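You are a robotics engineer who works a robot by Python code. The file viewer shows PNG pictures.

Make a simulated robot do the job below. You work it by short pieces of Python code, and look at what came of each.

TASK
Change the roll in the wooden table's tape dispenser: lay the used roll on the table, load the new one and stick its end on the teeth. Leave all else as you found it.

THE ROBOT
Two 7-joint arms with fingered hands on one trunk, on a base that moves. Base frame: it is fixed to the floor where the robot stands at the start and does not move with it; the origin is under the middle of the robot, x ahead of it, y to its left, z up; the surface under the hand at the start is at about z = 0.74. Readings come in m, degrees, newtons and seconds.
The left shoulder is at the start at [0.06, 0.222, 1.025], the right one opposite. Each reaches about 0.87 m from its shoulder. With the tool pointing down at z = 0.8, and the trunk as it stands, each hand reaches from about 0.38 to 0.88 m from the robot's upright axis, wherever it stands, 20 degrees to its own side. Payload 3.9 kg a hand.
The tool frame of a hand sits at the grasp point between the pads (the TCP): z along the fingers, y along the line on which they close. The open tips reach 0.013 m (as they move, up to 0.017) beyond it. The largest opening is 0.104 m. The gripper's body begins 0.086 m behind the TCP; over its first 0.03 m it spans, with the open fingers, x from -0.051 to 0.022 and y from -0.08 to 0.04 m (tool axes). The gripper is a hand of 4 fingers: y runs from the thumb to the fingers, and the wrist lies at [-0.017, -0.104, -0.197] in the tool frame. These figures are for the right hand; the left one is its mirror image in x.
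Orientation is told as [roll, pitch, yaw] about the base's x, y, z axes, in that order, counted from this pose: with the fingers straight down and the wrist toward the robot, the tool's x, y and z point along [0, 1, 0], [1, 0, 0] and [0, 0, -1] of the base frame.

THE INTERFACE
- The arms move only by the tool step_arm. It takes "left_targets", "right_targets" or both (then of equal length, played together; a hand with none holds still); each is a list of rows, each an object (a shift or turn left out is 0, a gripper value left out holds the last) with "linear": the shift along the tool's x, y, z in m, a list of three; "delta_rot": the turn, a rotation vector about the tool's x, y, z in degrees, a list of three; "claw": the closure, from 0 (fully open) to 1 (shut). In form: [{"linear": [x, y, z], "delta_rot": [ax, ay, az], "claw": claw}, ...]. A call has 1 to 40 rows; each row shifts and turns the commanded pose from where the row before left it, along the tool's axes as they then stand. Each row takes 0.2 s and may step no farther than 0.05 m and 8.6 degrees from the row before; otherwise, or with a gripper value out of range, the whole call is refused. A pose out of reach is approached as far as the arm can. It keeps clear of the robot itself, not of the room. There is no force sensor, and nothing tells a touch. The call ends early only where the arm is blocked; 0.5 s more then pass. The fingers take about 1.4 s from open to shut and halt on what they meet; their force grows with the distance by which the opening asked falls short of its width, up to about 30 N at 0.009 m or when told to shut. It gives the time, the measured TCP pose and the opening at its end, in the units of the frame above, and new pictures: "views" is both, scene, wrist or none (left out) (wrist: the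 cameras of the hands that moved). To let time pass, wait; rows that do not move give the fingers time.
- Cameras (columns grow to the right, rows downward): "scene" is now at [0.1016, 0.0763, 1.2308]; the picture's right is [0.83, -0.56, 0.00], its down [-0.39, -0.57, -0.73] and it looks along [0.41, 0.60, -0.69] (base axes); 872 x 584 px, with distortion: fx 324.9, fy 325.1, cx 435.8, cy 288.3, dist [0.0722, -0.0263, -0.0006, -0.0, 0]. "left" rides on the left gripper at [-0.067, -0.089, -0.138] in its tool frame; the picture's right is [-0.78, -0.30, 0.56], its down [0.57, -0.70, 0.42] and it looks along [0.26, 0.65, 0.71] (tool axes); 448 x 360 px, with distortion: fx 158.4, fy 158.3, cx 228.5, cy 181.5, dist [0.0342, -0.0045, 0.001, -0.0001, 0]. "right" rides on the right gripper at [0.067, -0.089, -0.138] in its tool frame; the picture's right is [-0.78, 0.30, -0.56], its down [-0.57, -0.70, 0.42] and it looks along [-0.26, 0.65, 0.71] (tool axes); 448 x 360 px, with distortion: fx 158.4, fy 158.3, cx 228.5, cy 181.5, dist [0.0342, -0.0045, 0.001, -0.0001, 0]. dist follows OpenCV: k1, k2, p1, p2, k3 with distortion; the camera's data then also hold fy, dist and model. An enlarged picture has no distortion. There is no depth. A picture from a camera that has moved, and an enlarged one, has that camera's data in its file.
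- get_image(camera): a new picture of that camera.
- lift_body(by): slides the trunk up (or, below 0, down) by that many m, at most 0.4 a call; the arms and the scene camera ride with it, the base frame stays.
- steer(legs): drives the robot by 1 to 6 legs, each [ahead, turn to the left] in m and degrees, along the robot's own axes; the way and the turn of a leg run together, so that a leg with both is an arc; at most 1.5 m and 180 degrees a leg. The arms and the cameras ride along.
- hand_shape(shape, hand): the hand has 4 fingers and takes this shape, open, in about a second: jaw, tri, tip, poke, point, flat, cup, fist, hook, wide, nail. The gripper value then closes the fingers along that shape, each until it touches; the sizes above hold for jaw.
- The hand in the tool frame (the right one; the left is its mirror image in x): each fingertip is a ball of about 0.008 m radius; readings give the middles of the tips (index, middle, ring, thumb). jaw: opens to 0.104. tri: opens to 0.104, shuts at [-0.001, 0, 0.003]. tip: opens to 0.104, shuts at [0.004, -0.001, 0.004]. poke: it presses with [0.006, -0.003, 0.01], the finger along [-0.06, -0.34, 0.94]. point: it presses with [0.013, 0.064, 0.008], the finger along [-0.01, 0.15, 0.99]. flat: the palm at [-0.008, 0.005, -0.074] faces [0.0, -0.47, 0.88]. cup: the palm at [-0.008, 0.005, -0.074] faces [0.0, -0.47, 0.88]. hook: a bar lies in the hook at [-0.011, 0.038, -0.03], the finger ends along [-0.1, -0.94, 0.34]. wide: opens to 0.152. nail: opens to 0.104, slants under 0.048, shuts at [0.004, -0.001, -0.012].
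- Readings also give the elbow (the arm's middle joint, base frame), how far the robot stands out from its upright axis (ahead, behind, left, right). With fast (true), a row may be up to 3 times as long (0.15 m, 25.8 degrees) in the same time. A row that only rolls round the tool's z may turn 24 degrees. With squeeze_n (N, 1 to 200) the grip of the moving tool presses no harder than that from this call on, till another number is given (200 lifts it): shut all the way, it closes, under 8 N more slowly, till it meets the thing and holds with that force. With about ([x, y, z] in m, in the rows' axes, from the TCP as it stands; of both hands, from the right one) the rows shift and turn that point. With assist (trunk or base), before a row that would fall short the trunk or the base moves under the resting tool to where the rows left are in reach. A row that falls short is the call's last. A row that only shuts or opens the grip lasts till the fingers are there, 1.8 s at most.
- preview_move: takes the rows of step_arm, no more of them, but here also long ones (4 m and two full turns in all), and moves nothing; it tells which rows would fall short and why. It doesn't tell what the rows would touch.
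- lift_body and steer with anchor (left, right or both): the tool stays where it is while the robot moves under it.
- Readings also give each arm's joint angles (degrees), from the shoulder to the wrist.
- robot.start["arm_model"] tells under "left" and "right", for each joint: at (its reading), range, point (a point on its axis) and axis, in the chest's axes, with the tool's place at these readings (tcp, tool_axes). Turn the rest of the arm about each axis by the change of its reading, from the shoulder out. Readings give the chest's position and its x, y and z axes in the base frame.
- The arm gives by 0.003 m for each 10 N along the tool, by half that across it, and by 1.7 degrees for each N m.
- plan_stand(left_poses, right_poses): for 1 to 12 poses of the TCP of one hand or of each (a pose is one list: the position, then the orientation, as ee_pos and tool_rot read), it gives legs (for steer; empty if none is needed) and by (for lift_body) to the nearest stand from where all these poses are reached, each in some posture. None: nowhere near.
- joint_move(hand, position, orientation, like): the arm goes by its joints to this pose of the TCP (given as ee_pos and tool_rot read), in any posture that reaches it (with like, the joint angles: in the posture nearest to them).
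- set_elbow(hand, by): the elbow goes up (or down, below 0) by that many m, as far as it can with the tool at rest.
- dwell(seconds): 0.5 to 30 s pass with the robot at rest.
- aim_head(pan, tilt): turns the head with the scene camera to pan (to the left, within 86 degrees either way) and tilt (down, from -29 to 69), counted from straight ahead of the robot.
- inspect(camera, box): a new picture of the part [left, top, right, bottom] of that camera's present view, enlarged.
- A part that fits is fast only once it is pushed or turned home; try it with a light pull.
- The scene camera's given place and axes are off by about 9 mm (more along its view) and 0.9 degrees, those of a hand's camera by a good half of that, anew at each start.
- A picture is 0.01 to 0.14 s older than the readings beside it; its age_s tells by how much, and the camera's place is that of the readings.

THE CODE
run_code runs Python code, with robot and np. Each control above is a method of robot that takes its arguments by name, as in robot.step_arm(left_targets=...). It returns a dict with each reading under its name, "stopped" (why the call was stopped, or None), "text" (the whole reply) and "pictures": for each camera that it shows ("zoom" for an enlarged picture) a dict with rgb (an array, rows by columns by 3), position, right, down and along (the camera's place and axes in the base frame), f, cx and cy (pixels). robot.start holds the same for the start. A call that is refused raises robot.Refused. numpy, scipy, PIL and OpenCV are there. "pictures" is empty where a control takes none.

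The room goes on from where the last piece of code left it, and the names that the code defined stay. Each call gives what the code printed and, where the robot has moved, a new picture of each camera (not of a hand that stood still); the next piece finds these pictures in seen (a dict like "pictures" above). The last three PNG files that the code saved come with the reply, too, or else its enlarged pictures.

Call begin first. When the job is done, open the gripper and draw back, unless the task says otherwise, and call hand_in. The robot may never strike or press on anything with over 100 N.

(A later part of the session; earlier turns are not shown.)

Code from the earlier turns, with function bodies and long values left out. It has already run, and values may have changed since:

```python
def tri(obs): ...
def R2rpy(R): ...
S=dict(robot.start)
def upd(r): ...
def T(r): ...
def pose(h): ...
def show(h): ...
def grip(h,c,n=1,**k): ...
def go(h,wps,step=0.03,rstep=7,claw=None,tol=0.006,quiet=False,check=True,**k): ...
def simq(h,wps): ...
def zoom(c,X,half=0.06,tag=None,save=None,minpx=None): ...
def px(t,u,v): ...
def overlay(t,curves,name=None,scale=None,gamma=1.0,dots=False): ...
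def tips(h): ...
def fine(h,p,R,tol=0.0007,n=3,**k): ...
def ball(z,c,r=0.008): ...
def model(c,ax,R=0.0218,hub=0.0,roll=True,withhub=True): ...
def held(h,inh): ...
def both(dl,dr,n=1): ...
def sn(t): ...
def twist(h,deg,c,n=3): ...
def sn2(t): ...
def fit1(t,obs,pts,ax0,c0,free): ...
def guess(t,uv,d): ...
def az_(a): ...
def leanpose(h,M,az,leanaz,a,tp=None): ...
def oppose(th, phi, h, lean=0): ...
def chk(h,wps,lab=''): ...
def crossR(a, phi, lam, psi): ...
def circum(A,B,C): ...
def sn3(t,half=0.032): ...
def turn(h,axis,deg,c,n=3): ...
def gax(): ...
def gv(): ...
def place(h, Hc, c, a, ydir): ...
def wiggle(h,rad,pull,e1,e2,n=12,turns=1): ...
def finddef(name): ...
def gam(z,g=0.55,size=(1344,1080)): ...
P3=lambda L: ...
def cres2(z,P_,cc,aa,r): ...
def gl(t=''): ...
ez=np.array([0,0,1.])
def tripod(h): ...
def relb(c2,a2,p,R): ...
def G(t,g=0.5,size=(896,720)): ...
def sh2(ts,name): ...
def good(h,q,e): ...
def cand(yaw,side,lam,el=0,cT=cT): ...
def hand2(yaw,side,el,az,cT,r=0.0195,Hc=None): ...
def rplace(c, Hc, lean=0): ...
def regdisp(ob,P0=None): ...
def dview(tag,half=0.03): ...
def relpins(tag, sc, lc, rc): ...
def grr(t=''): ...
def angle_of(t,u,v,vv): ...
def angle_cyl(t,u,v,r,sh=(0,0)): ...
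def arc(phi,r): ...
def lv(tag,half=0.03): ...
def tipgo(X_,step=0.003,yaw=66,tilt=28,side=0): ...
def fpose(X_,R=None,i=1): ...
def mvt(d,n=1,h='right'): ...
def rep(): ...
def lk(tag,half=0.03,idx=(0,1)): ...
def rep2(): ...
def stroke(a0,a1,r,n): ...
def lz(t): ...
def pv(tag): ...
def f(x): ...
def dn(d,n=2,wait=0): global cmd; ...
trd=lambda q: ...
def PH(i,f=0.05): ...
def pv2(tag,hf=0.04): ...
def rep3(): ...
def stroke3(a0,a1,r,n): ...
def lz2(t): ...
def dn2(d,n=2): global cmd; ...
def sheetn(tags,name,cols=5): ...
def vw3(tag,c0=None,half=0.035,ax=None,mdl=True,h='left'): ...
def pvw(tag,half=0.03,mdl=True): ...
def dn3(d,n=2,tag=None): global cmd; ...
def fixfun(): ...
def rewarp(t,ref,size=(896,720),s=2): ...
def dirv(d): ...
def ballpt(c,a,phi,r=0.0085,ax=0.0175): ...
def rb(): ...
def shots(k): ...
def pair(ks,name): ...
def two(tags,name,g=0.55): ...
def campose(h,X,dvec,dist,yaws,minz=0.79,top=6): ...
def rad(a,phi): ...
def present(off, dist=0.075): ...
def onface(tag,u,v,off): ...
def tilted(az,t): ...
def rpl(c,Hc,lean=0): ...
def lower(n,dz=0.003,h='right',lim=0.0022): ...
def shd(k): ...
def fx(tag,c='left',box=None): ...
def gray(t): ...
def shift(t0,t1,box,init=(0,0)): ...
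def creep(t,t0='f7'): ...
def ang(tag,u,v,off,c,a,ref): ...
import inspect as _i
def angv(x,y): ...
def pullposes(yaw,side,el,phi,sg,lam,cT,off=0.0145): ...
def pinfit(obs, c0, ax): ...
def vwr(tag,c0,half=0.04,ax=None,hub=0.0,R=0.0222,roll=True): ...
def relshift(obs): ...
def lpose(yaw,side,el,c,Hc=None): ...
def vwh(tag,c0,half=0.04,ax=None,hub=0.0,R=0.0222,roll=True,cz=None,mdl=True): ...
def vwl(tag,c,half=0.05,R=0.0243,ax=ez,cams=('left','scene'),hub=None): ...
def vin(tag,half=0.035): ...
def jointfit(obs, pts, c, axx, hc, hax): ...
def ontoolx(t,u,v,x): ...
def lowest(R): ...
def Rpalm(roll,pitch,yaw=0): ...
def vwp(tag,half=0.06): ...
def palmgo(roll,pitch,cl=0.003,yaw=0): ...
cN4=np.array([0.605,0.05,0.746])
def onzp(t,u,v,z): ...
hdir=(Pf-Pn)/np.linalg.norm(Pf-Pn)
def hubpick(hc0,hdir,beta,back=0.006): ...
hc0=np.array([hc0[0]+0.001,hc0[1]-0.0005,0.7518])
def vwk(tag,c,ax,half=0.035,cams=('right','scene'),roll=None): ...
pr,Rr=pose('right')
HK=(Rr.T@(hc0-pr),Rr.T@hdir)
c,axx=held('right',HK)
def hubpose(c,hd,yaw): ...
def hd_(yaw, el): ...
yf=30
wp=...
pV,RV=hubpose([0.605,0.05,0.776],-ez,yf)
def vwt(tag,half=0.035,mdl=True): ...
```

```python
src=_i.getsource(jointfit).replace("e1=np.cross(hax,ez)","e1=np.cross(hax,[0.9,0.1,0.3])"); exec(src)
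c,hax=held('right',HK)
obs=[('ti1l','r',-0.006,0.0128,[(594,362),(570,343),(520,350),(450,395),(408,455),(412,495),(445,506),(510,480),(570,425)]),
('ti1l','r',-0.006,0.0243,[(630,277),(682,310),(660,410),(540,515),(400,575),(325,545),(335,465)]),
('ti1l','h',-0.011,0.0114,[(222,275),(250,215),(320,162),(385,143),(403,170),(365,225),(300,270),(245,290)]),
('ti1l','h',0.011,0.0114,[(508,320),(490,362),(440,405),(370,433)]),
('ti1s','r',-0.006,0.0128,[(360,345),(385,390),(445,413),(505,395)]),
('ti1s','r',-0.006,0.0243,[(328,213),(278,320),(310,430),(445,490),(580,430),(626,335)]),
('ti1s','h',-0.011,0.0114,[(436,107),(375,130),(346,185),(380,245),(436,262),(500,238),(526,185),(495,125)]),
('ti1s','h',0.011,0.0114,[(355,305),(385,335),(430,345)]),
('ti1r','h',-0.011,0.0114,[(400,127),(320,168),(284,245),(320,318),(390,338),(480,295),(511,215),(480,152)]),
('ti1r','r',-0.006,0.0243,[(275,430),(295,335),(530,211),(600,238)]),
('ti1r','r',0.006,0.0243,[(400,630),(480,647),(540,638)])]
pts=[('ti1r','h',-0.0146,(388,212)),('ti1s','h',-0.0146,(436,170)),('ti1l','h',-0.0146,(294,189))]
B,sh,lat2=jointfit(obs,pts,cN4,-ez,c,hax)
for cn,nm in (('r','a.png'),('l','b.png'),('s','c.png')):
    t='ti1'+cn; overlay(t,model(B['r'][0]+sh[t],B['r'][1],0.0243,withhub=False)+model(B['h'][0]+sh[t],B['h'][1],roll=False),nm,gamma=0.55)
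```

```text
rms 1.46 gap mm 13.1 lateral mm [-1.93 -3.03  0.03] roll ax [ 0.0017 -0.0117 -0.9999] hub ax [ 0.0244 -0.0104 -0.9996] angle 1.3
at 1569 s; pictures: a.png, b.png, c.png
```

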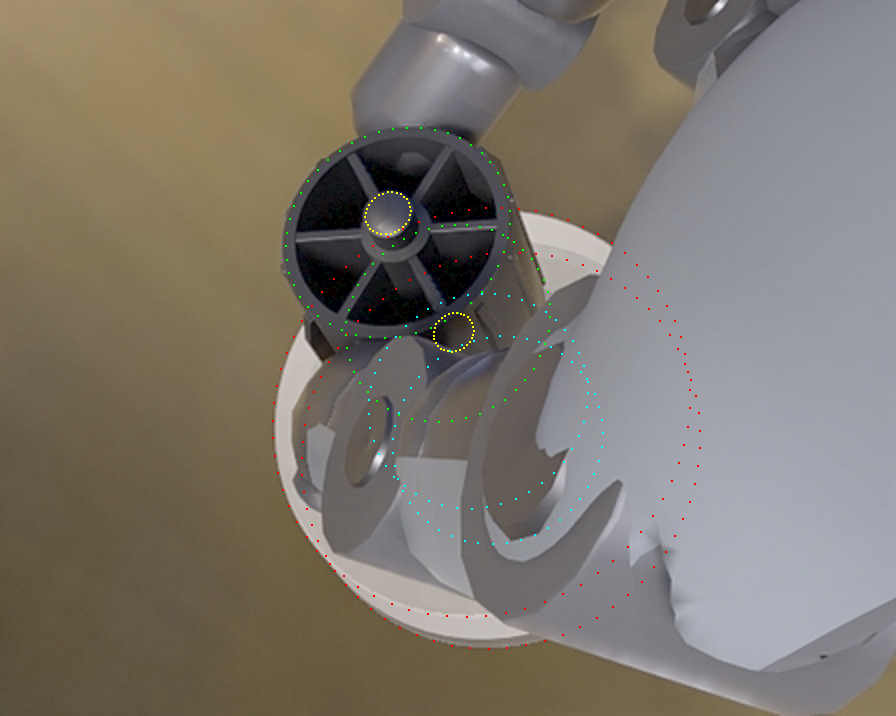

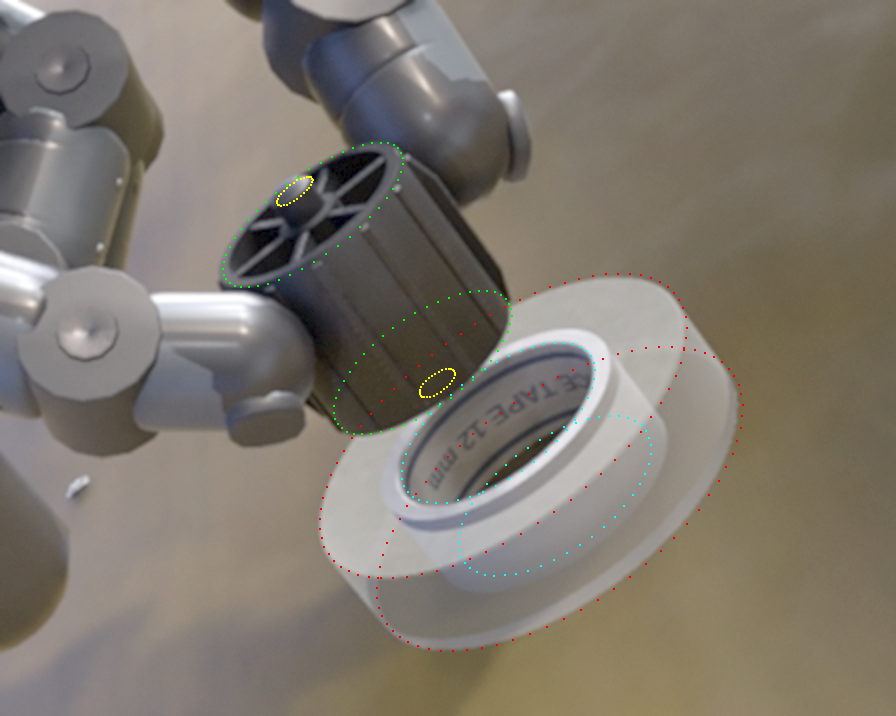

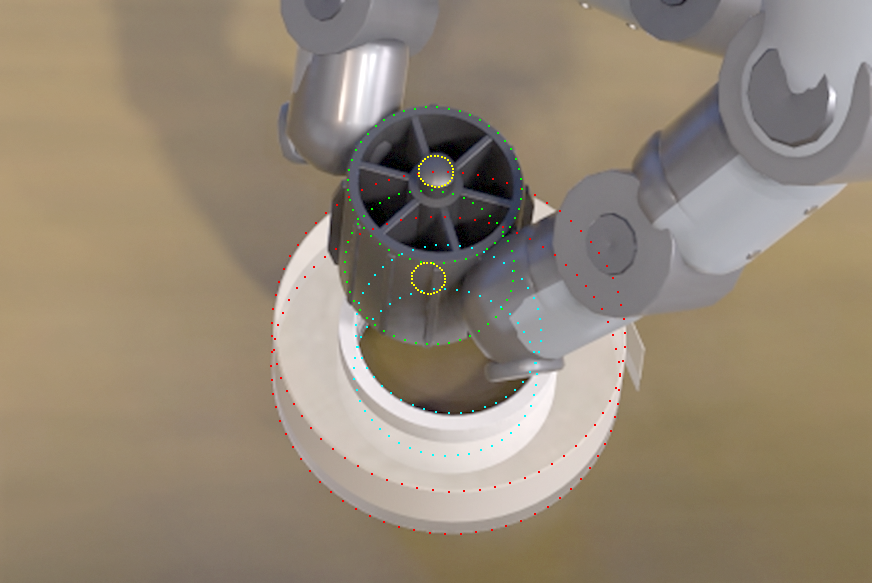

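```python
mvt([-0.0019,-0.0031,0],3); mvt([0,0,-0.0115],6); show('right'); vwt('ti2',0.032,mdl=False)
```

```text
right pos [0.6077 0.0431 0.769 ] rpy [45.5  7.5 30.5] gap 0.0215 q [41.1, 63.1, -65.7, 113.9, 93.1, -29.5, 28.5] elbow [ 0.3779 -0.3669  1.0342] t 1571.3
at 1571 s; pictures: scene, right, a.png, b.png, c.png
```

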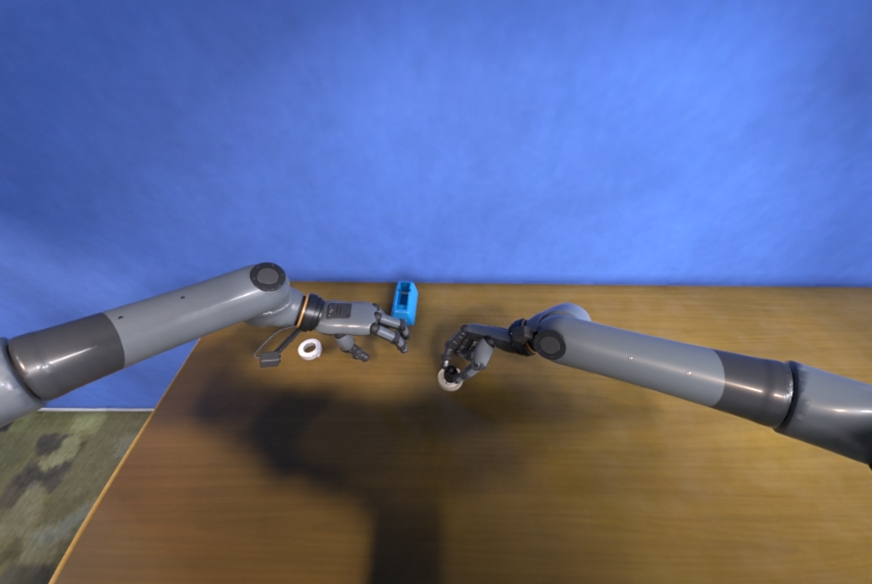

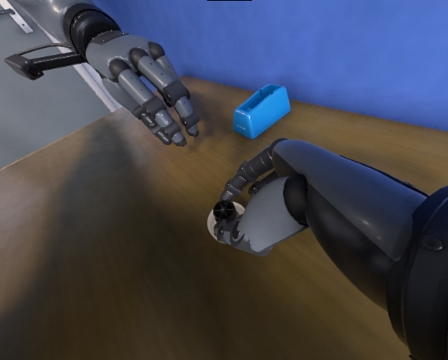

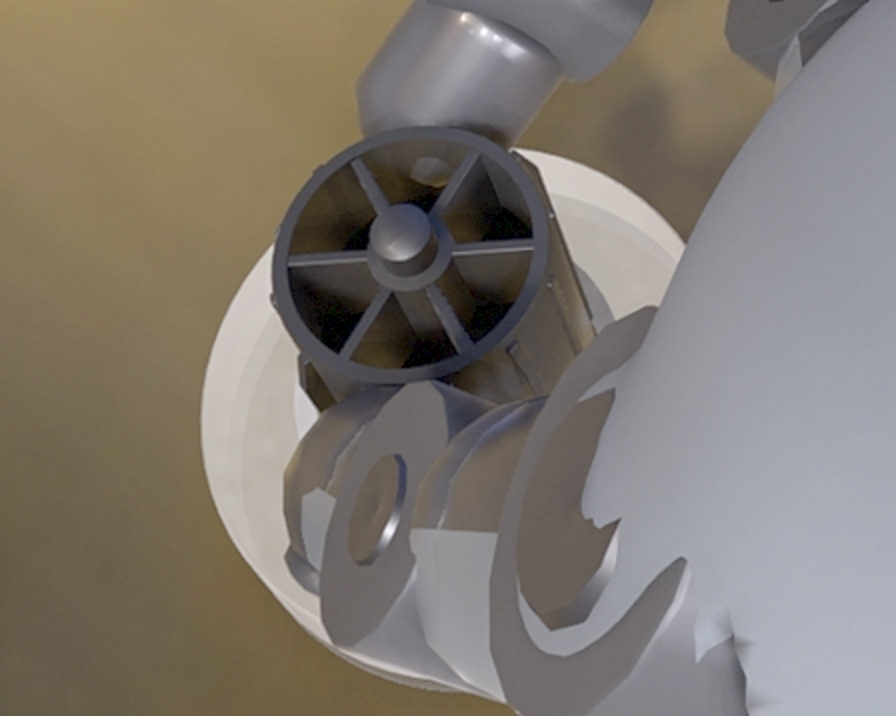

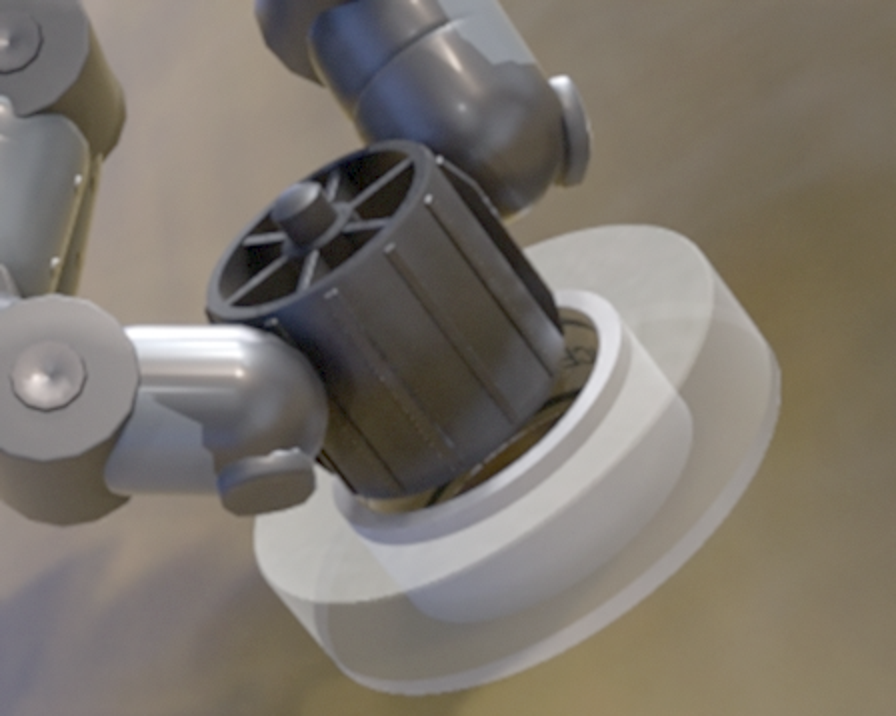

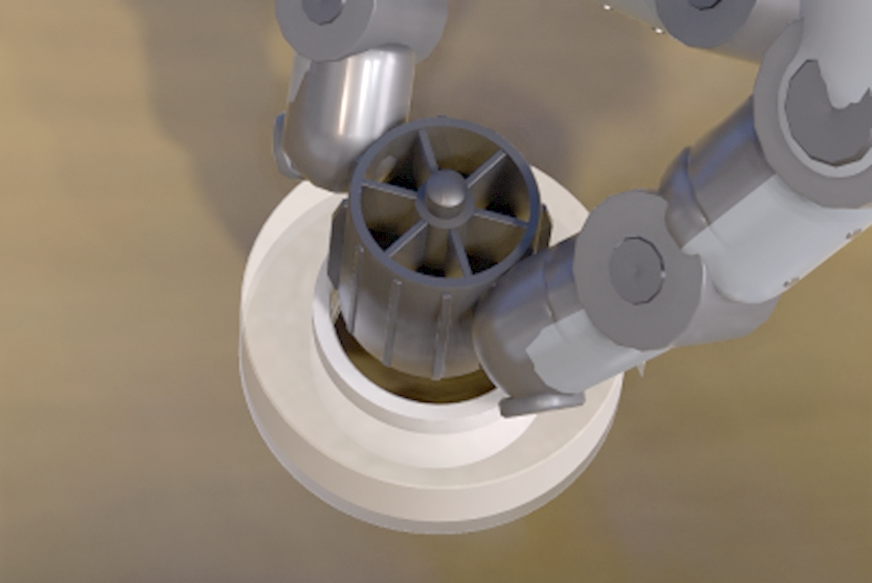

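```python
c,hax=held('right',HK)
obs=[('ti2l','r',-0.006,0.0128,[(570,308),(597,330),(590,375),(550,430),(490,478),(420,510),(380,512),(358,497)]),
('ti2l','r',-0.006,0.0243,[(525,248),(640,224),(705,260),(700,350),(600,470),(480,555),(330,602),(260,565),(256,520)]),
('ti2l','h',-0.011,0.0114,[(209,305),(235,245),(310,178),(400,141),(435,165),(400,230),(320,292),(245,320)]),
('ti2l','h',0.011,0.0114,[(565,350),(550,390),(500,440),(430,487),(380,498)]),
('ti2s','r',-0.006,0.0128,[(331,300),(340,345),(380,388),(440,403),(495,388)]),
('ti2s','r',-0.006,0.0243,[(305,180),(255,245),(243,320),(290,430),(440,488),(570,440),(618,375),(535,166),(588,212)]),
('ti2s','h',-0.011,0.0114,[(445,118),(385,137),(349,200),(380,265),(445,287),(505,268),(541,200),(510,142)]),
('ti2s','h',0.011,0.0114,[(345,320),(375,358),(435,379),(475,372)]),
('ti2r','h',-0.011,0.0114,[(425,126),(320,175),(273,270),(310,355),(400,382),(510,330),(551,240),(510,155)]),
('ti2r','r',-0.006,0.0243,[(201,420),(225,315),(270,250),(530,150),(620,183),(682,238)])]
pts=[('ti2r','h',-0.0146,(400,232)),('ti2s','h',-0.0146,(446,189)),('ti2l','h',-0.0146,(296,200))]
B,sh,lat2=jointfit(obs,pts,cN4,-ez,c,hax)
```

```text
rms 1.34 gap mm 1.3 lateral mm [-1.37 -0.22  0.01] roll ax [-0.006   0.0027 -1.    ] hub ax [ 0.0084  0.0059 -0.9999] angle 0.8
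at 1571 s; pictures: none, as the robot has not moved
```

```python
mvt([-0.0013,-0.0002,0],2); cz=cN4+[0,0,0.012]; z0=pose('right')[0][2]
for i in range(4):
    mvt([0,0,-0.0014],3); print(i,round((z0-pose('right')[0][2])*1e3,1),np.array(S['right_fingertips'])[[0,3]].tolist())
    zoom('left',cz,0.032,'il%d'%i,minpx=13); zoom('scene',cz,0.032,'is%d'%i,minpx=13)
two(['il%d'%i for i in range(4)],'a.png',0.55); two(['is1','is3'],'b.png',0.55)
```

```text
0 0.9 [[0.0083, 0.0172, 0.0043], [0.0, -0.0185, 0.0032]]
1 1.7 [[0.0083, 0.0172, 0.0043], [0.0, -0.0185, 0.0032]]
2 3.6 [[0.0083, 0.0172, 0.0043], [0.0, -0.0185, 0.0032]]
3 5.2 [[0.0083, 0.0172, 0.0043], [0.0, -0.0185, 0.0032]]
at 1576 s; pictures: scene, right, a.png, b.png
```

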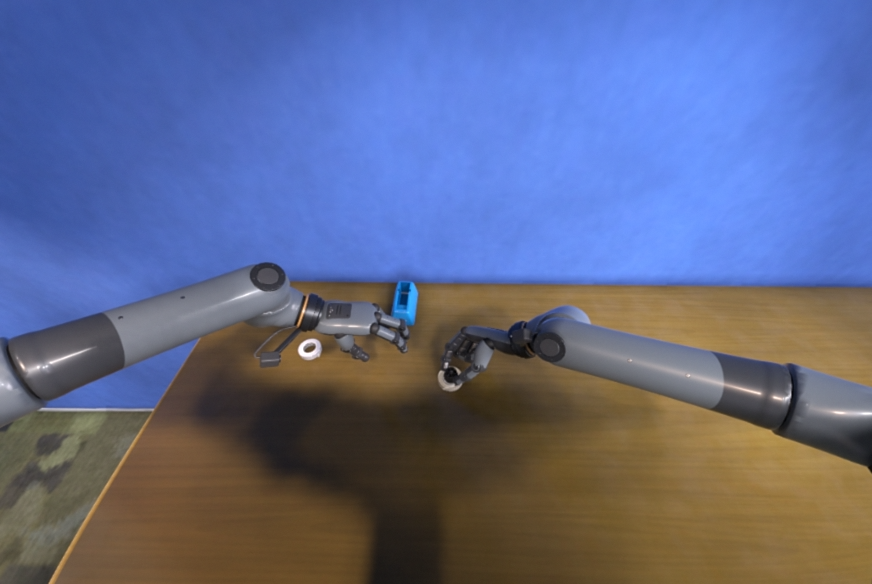

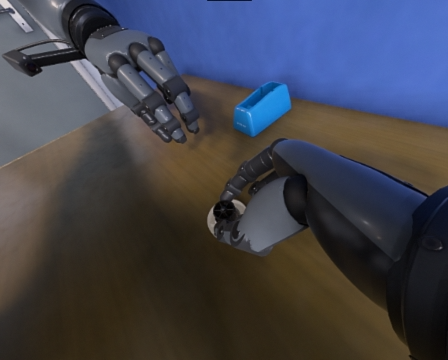

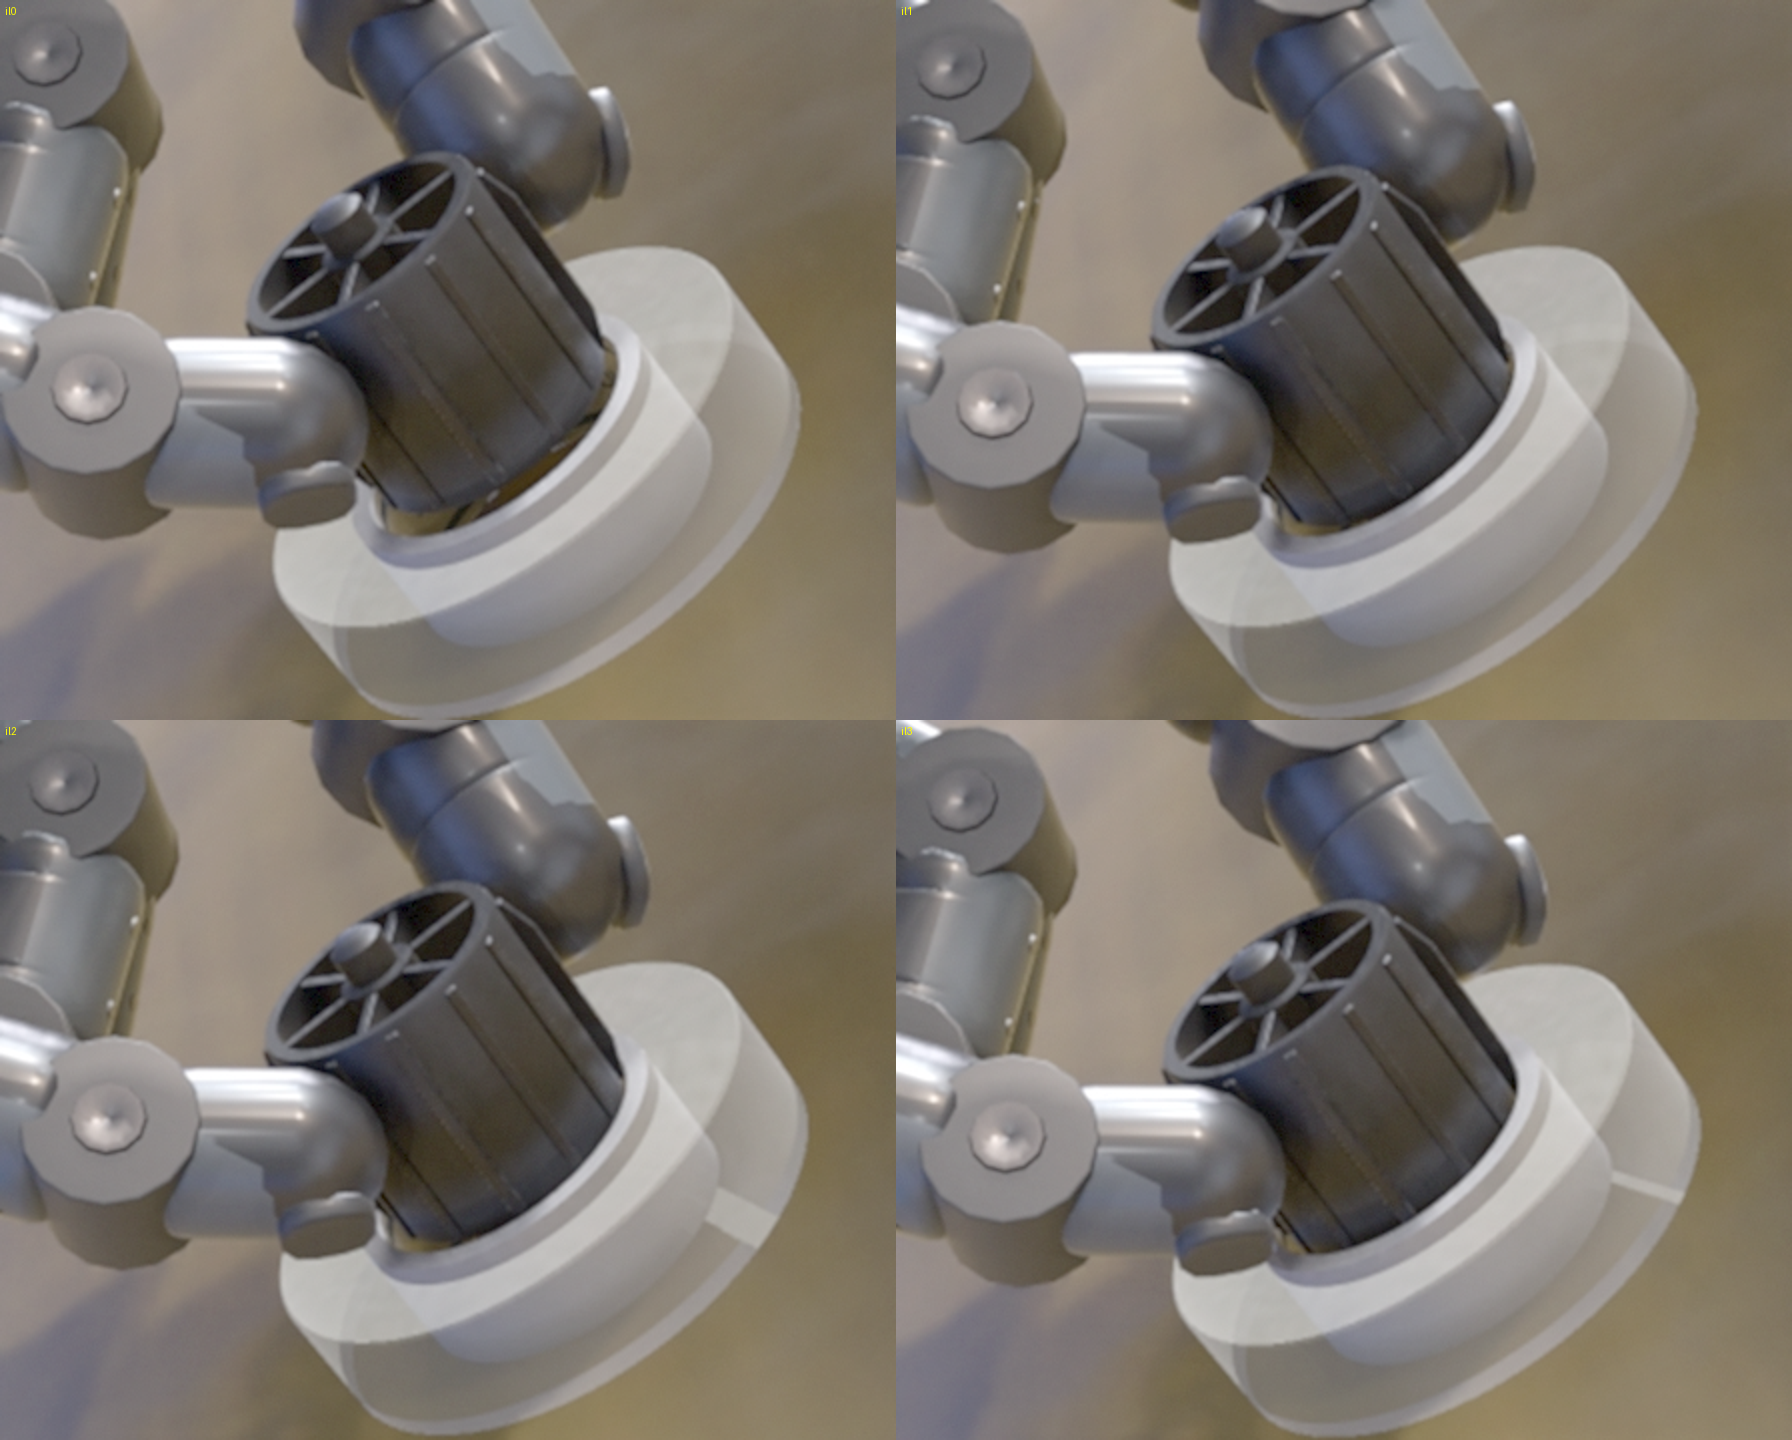

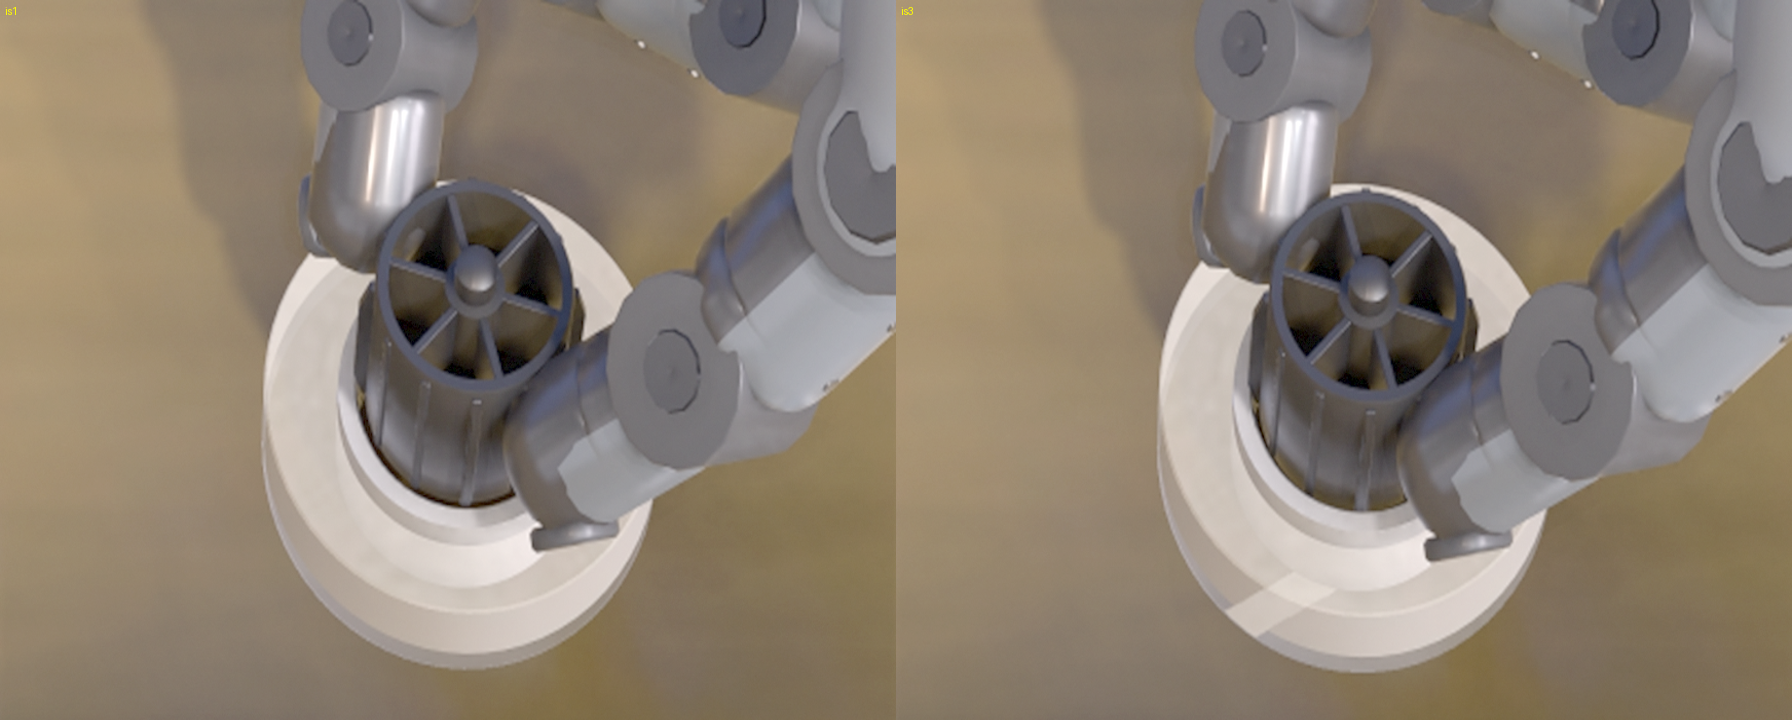

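```python
for i in range(4):
    mvt([0,0,-0.0012],3); print(i,round((z0-pose('right')[0][2])*1e3,1),np.array(S['right_fingertips'])[[0,3]].tolist())
    zoom('left',cz,0.032,'il%d'%i,minpx=13); zoom('scene',cz,0.032,'is%d'%i,minpx=13)
two(['il%d'%i for i in range(4)],'a.png',0.55); two(['is1','is3'],'b.png',0.55)
```

```text
0 6.3 [[0.0083, 0.0172, 0.0043], [0.0, -0.0185, 0.0032]]
1 5.7 [[0.0083, 0.0172, 0.0043], [0.0, -0.0185, 0.0032]]
2 6.4 [[0.0083, 0.0172, 0.0043], [0.0008, -0.018, 0.003]]
3 6.6 [[0.0083, 0.0172, 0.0043], [0.0008, -0.018, 0.003]]
at 1579 s; pictures: scene, right, a.png, b.png
```

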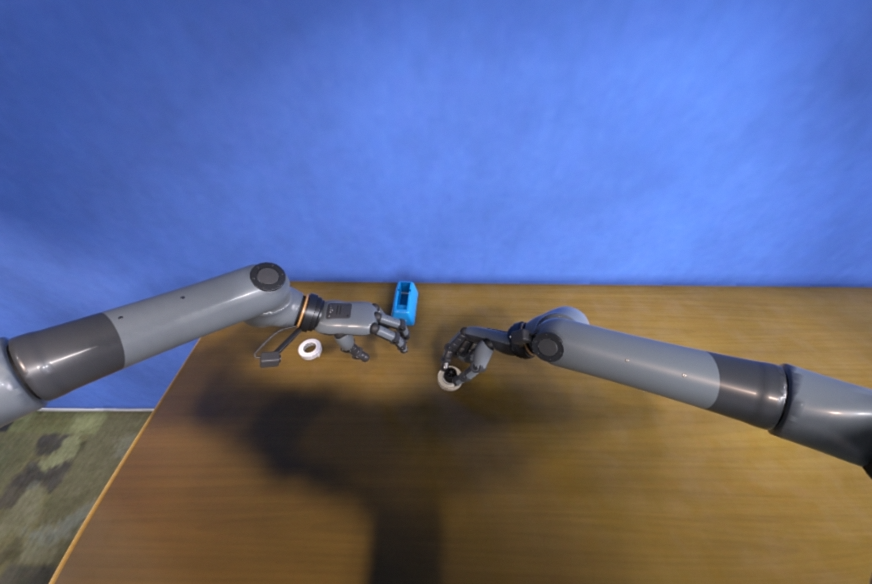

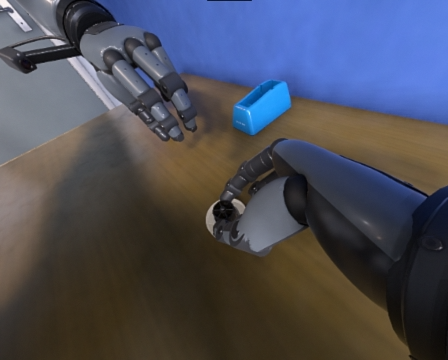

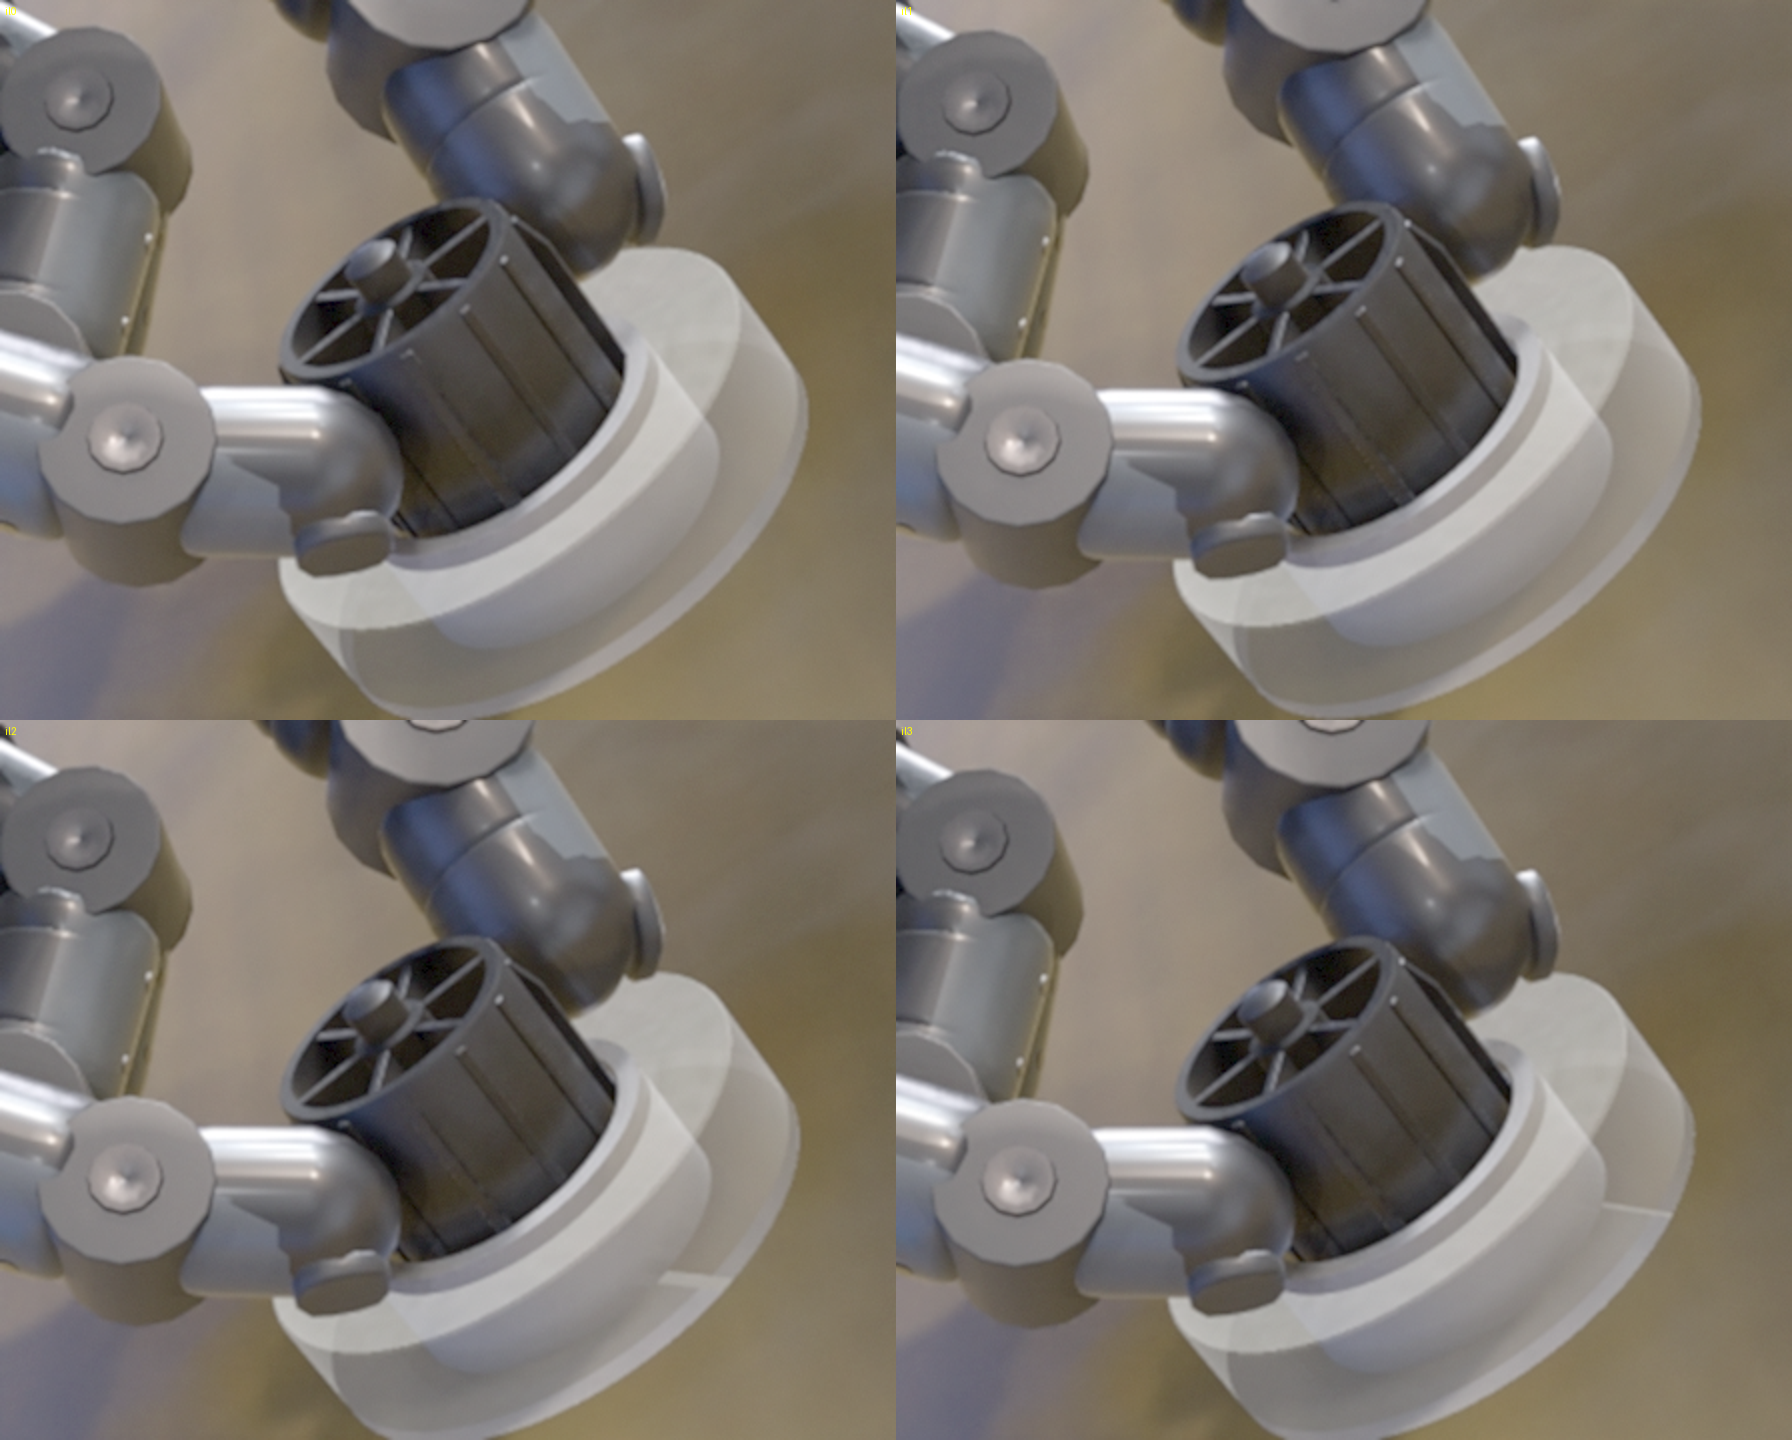

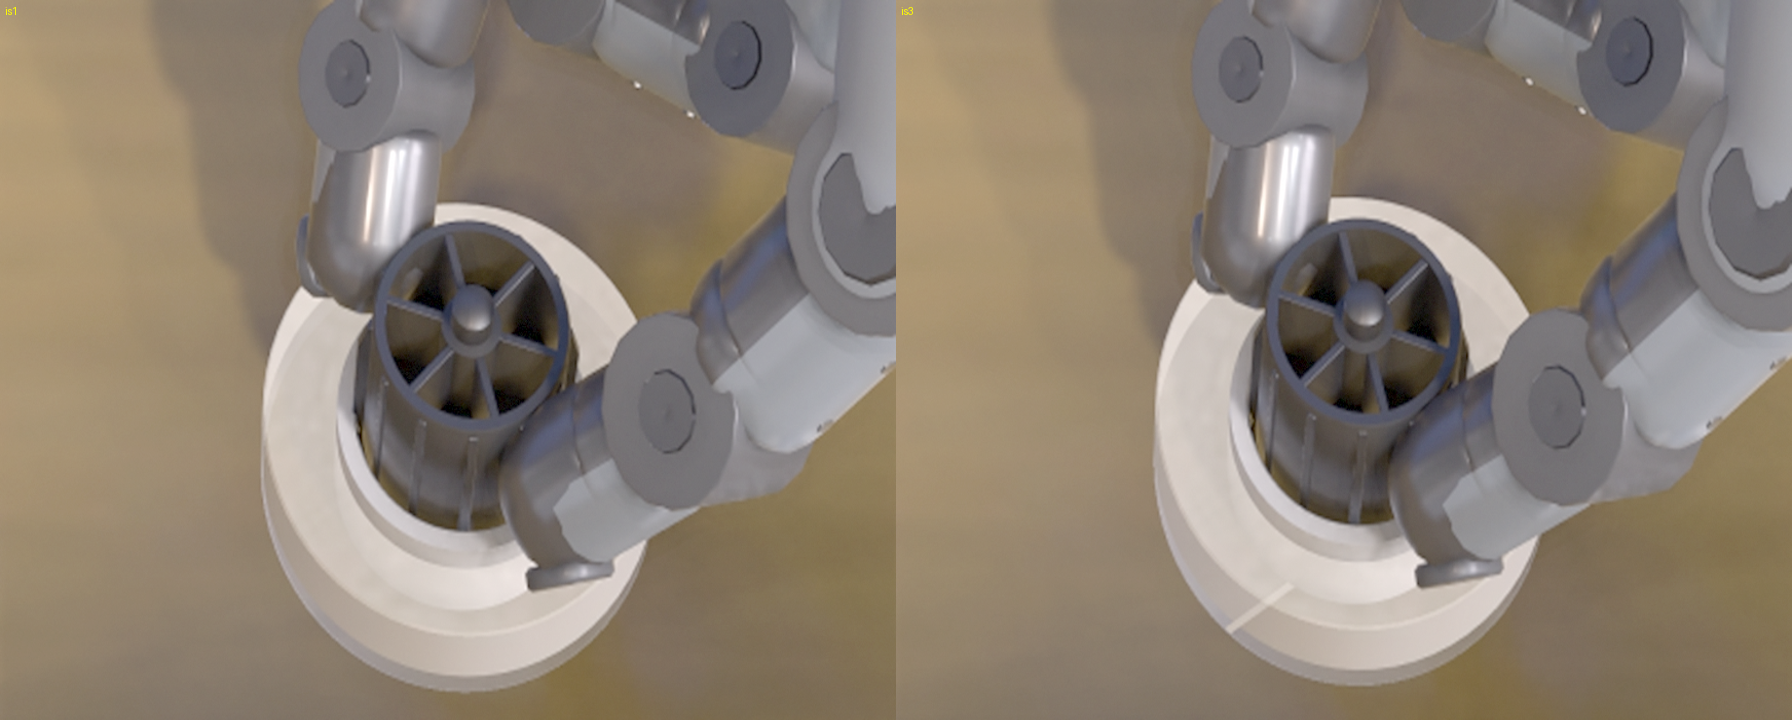

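```python
mvt([0,0,0.0025],2); grip('right',0.66,1); upd(robot.dwell(seconds=0.8)); zoom('left',cz,0.032,'il0',minpx=13)
mvt([0,0,0.006],2); zoom('left',cz,0.032,'il1',minpx=13)
mvt([0,0,0.03],4); zoom('left',cz,0.032,'il2',minpx=13); zoom('scene',cz,0.032,'il3',minpx=13); show('right')
two(['il%d'%i for i in range(4)],'a.png',0.55)
```

```text
right pos [0.6083 0.0433 0.7992] rpy [45.5  7.5 30.4] gap 0.0353 q [42.2, 65.7, -63.6, 117.4, 93.1, -31.2, 31.7] elbow [ 0.378  -0.374   1.0493] t 1584.6
at 1585 s; pictures: scene, right, a.png
```

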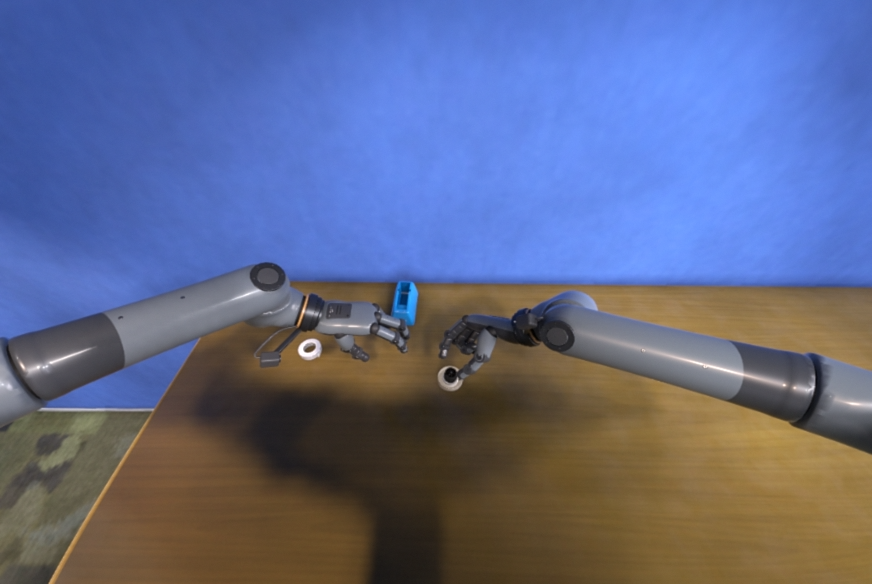

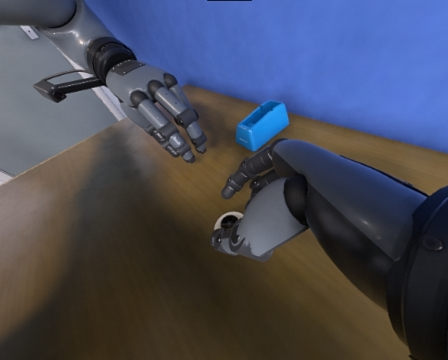

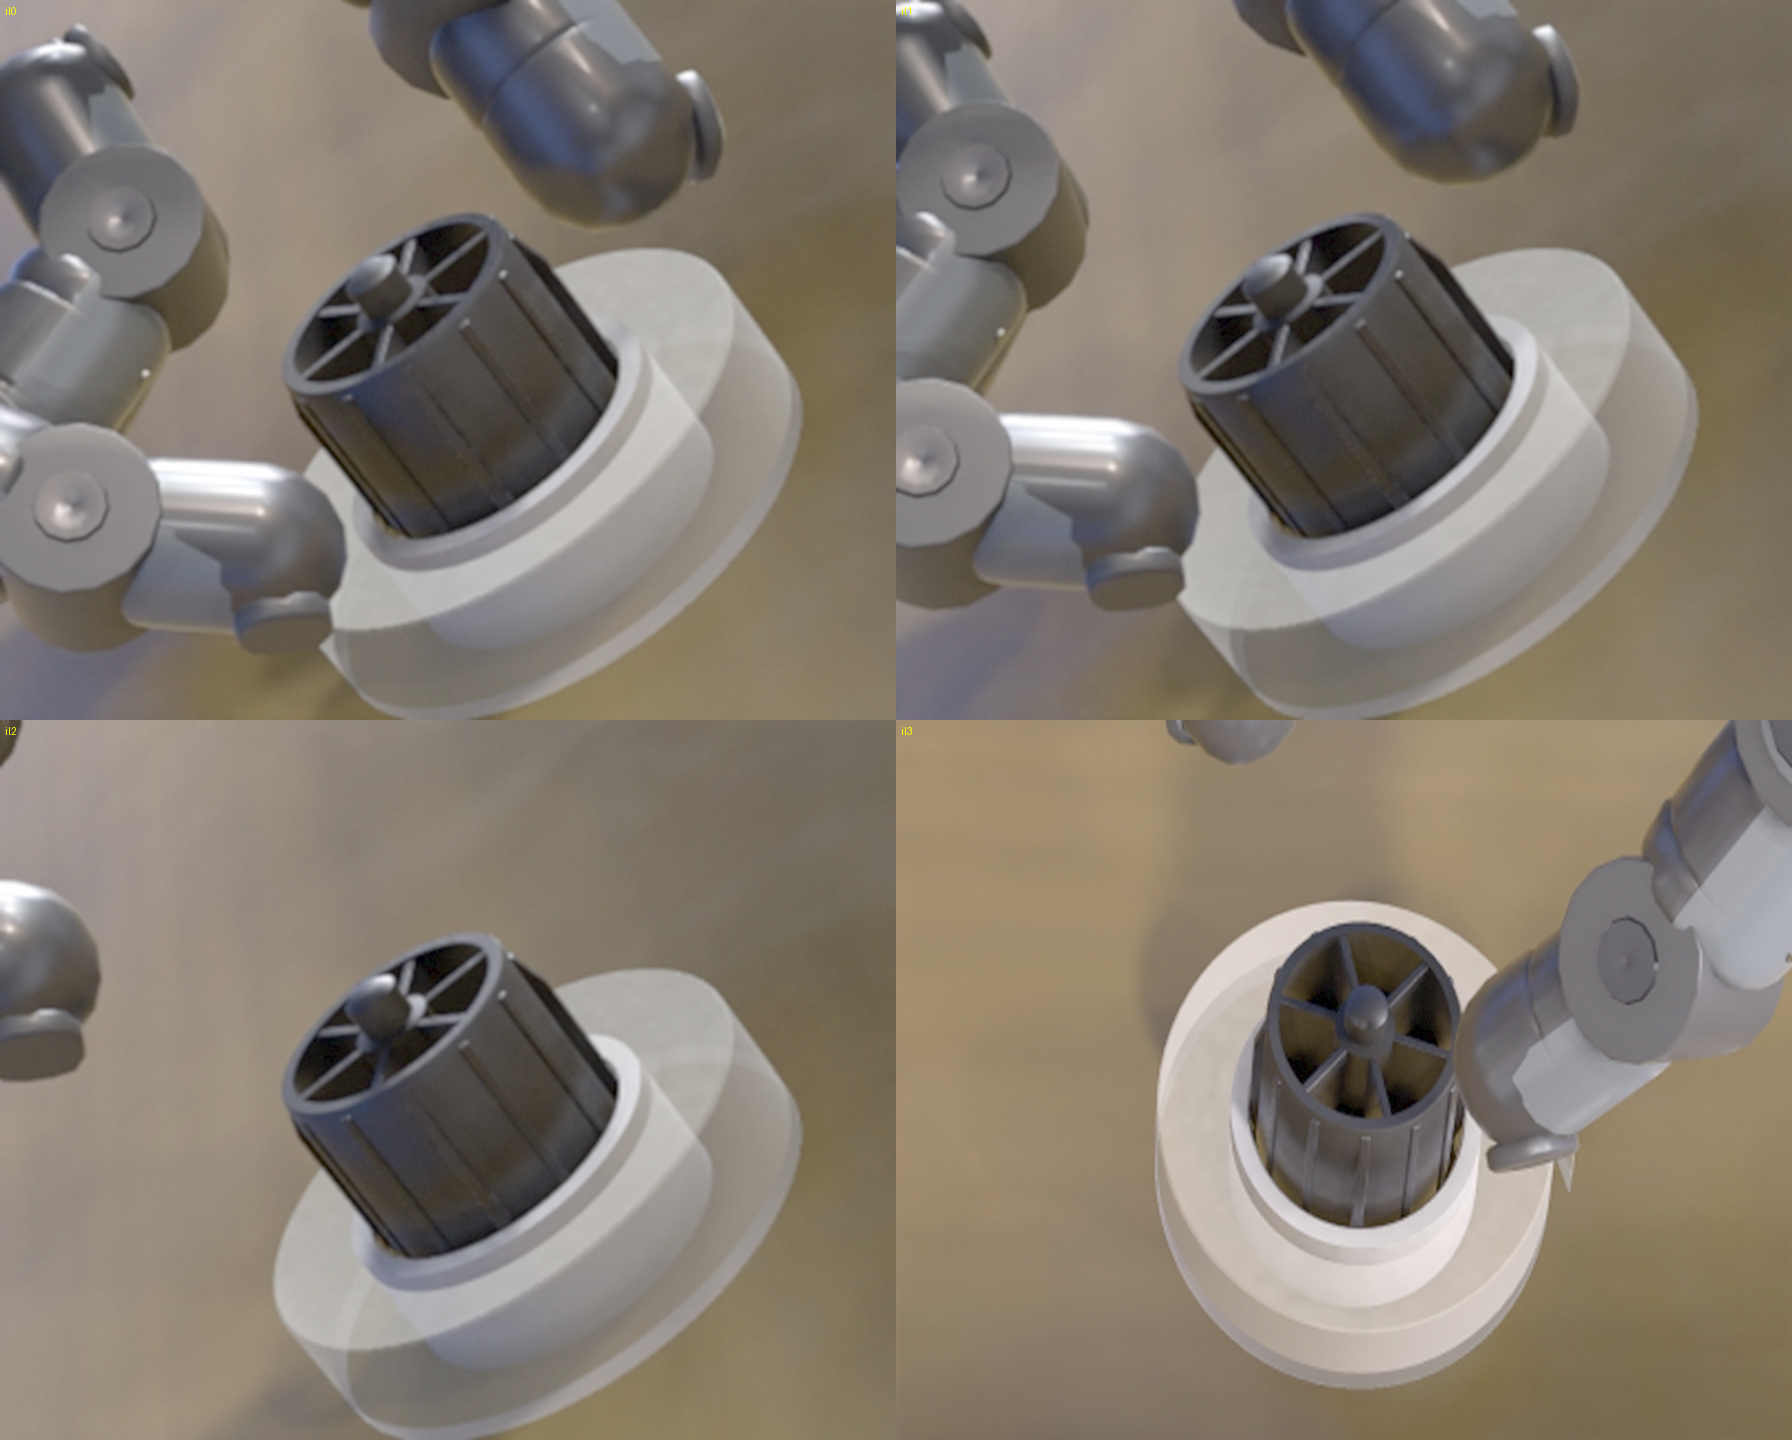

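```python
Pt,et=tri([px('il2',372,270),px('il3',457.4,237.7)]); print(Pt,et)
t0=tips('right')[0]; d=Pt+[0,0,0.0073+0.005]-t0; print(d)
mvt([d[0],d[1],0],4); mvt([0,0,d[2]],3); print(tips('right')[0]-Pt)
def vwb(tag,X,half=0.03,idx=(0,),extra=[]):
    for cn,nm in (('right','a.png'),('left','b.png'),('scene','c.png')):
        z=zoom(cn,X,half,tag+cn[0],minpx=13); tp=tips('right'); overlay(z,[(ball(z,tp[i]),(255,0,255)) for i in idx]+[(np.array([X,X+[0,0,0.02]]),(0,255,0))]+extra,nm,gamma=0.55)
vwb('pp1',Pt)
```

```text
[0.6057 0.0491 0.7709] [0.00035030631329996165, 0.0003503063132996156]
[-0.0184 -0.0142 -0.0153]
[-0.0002  0.0011  0.0104]
at 1587 s; pictures: scene, right, a.png, b.png, c.png
```

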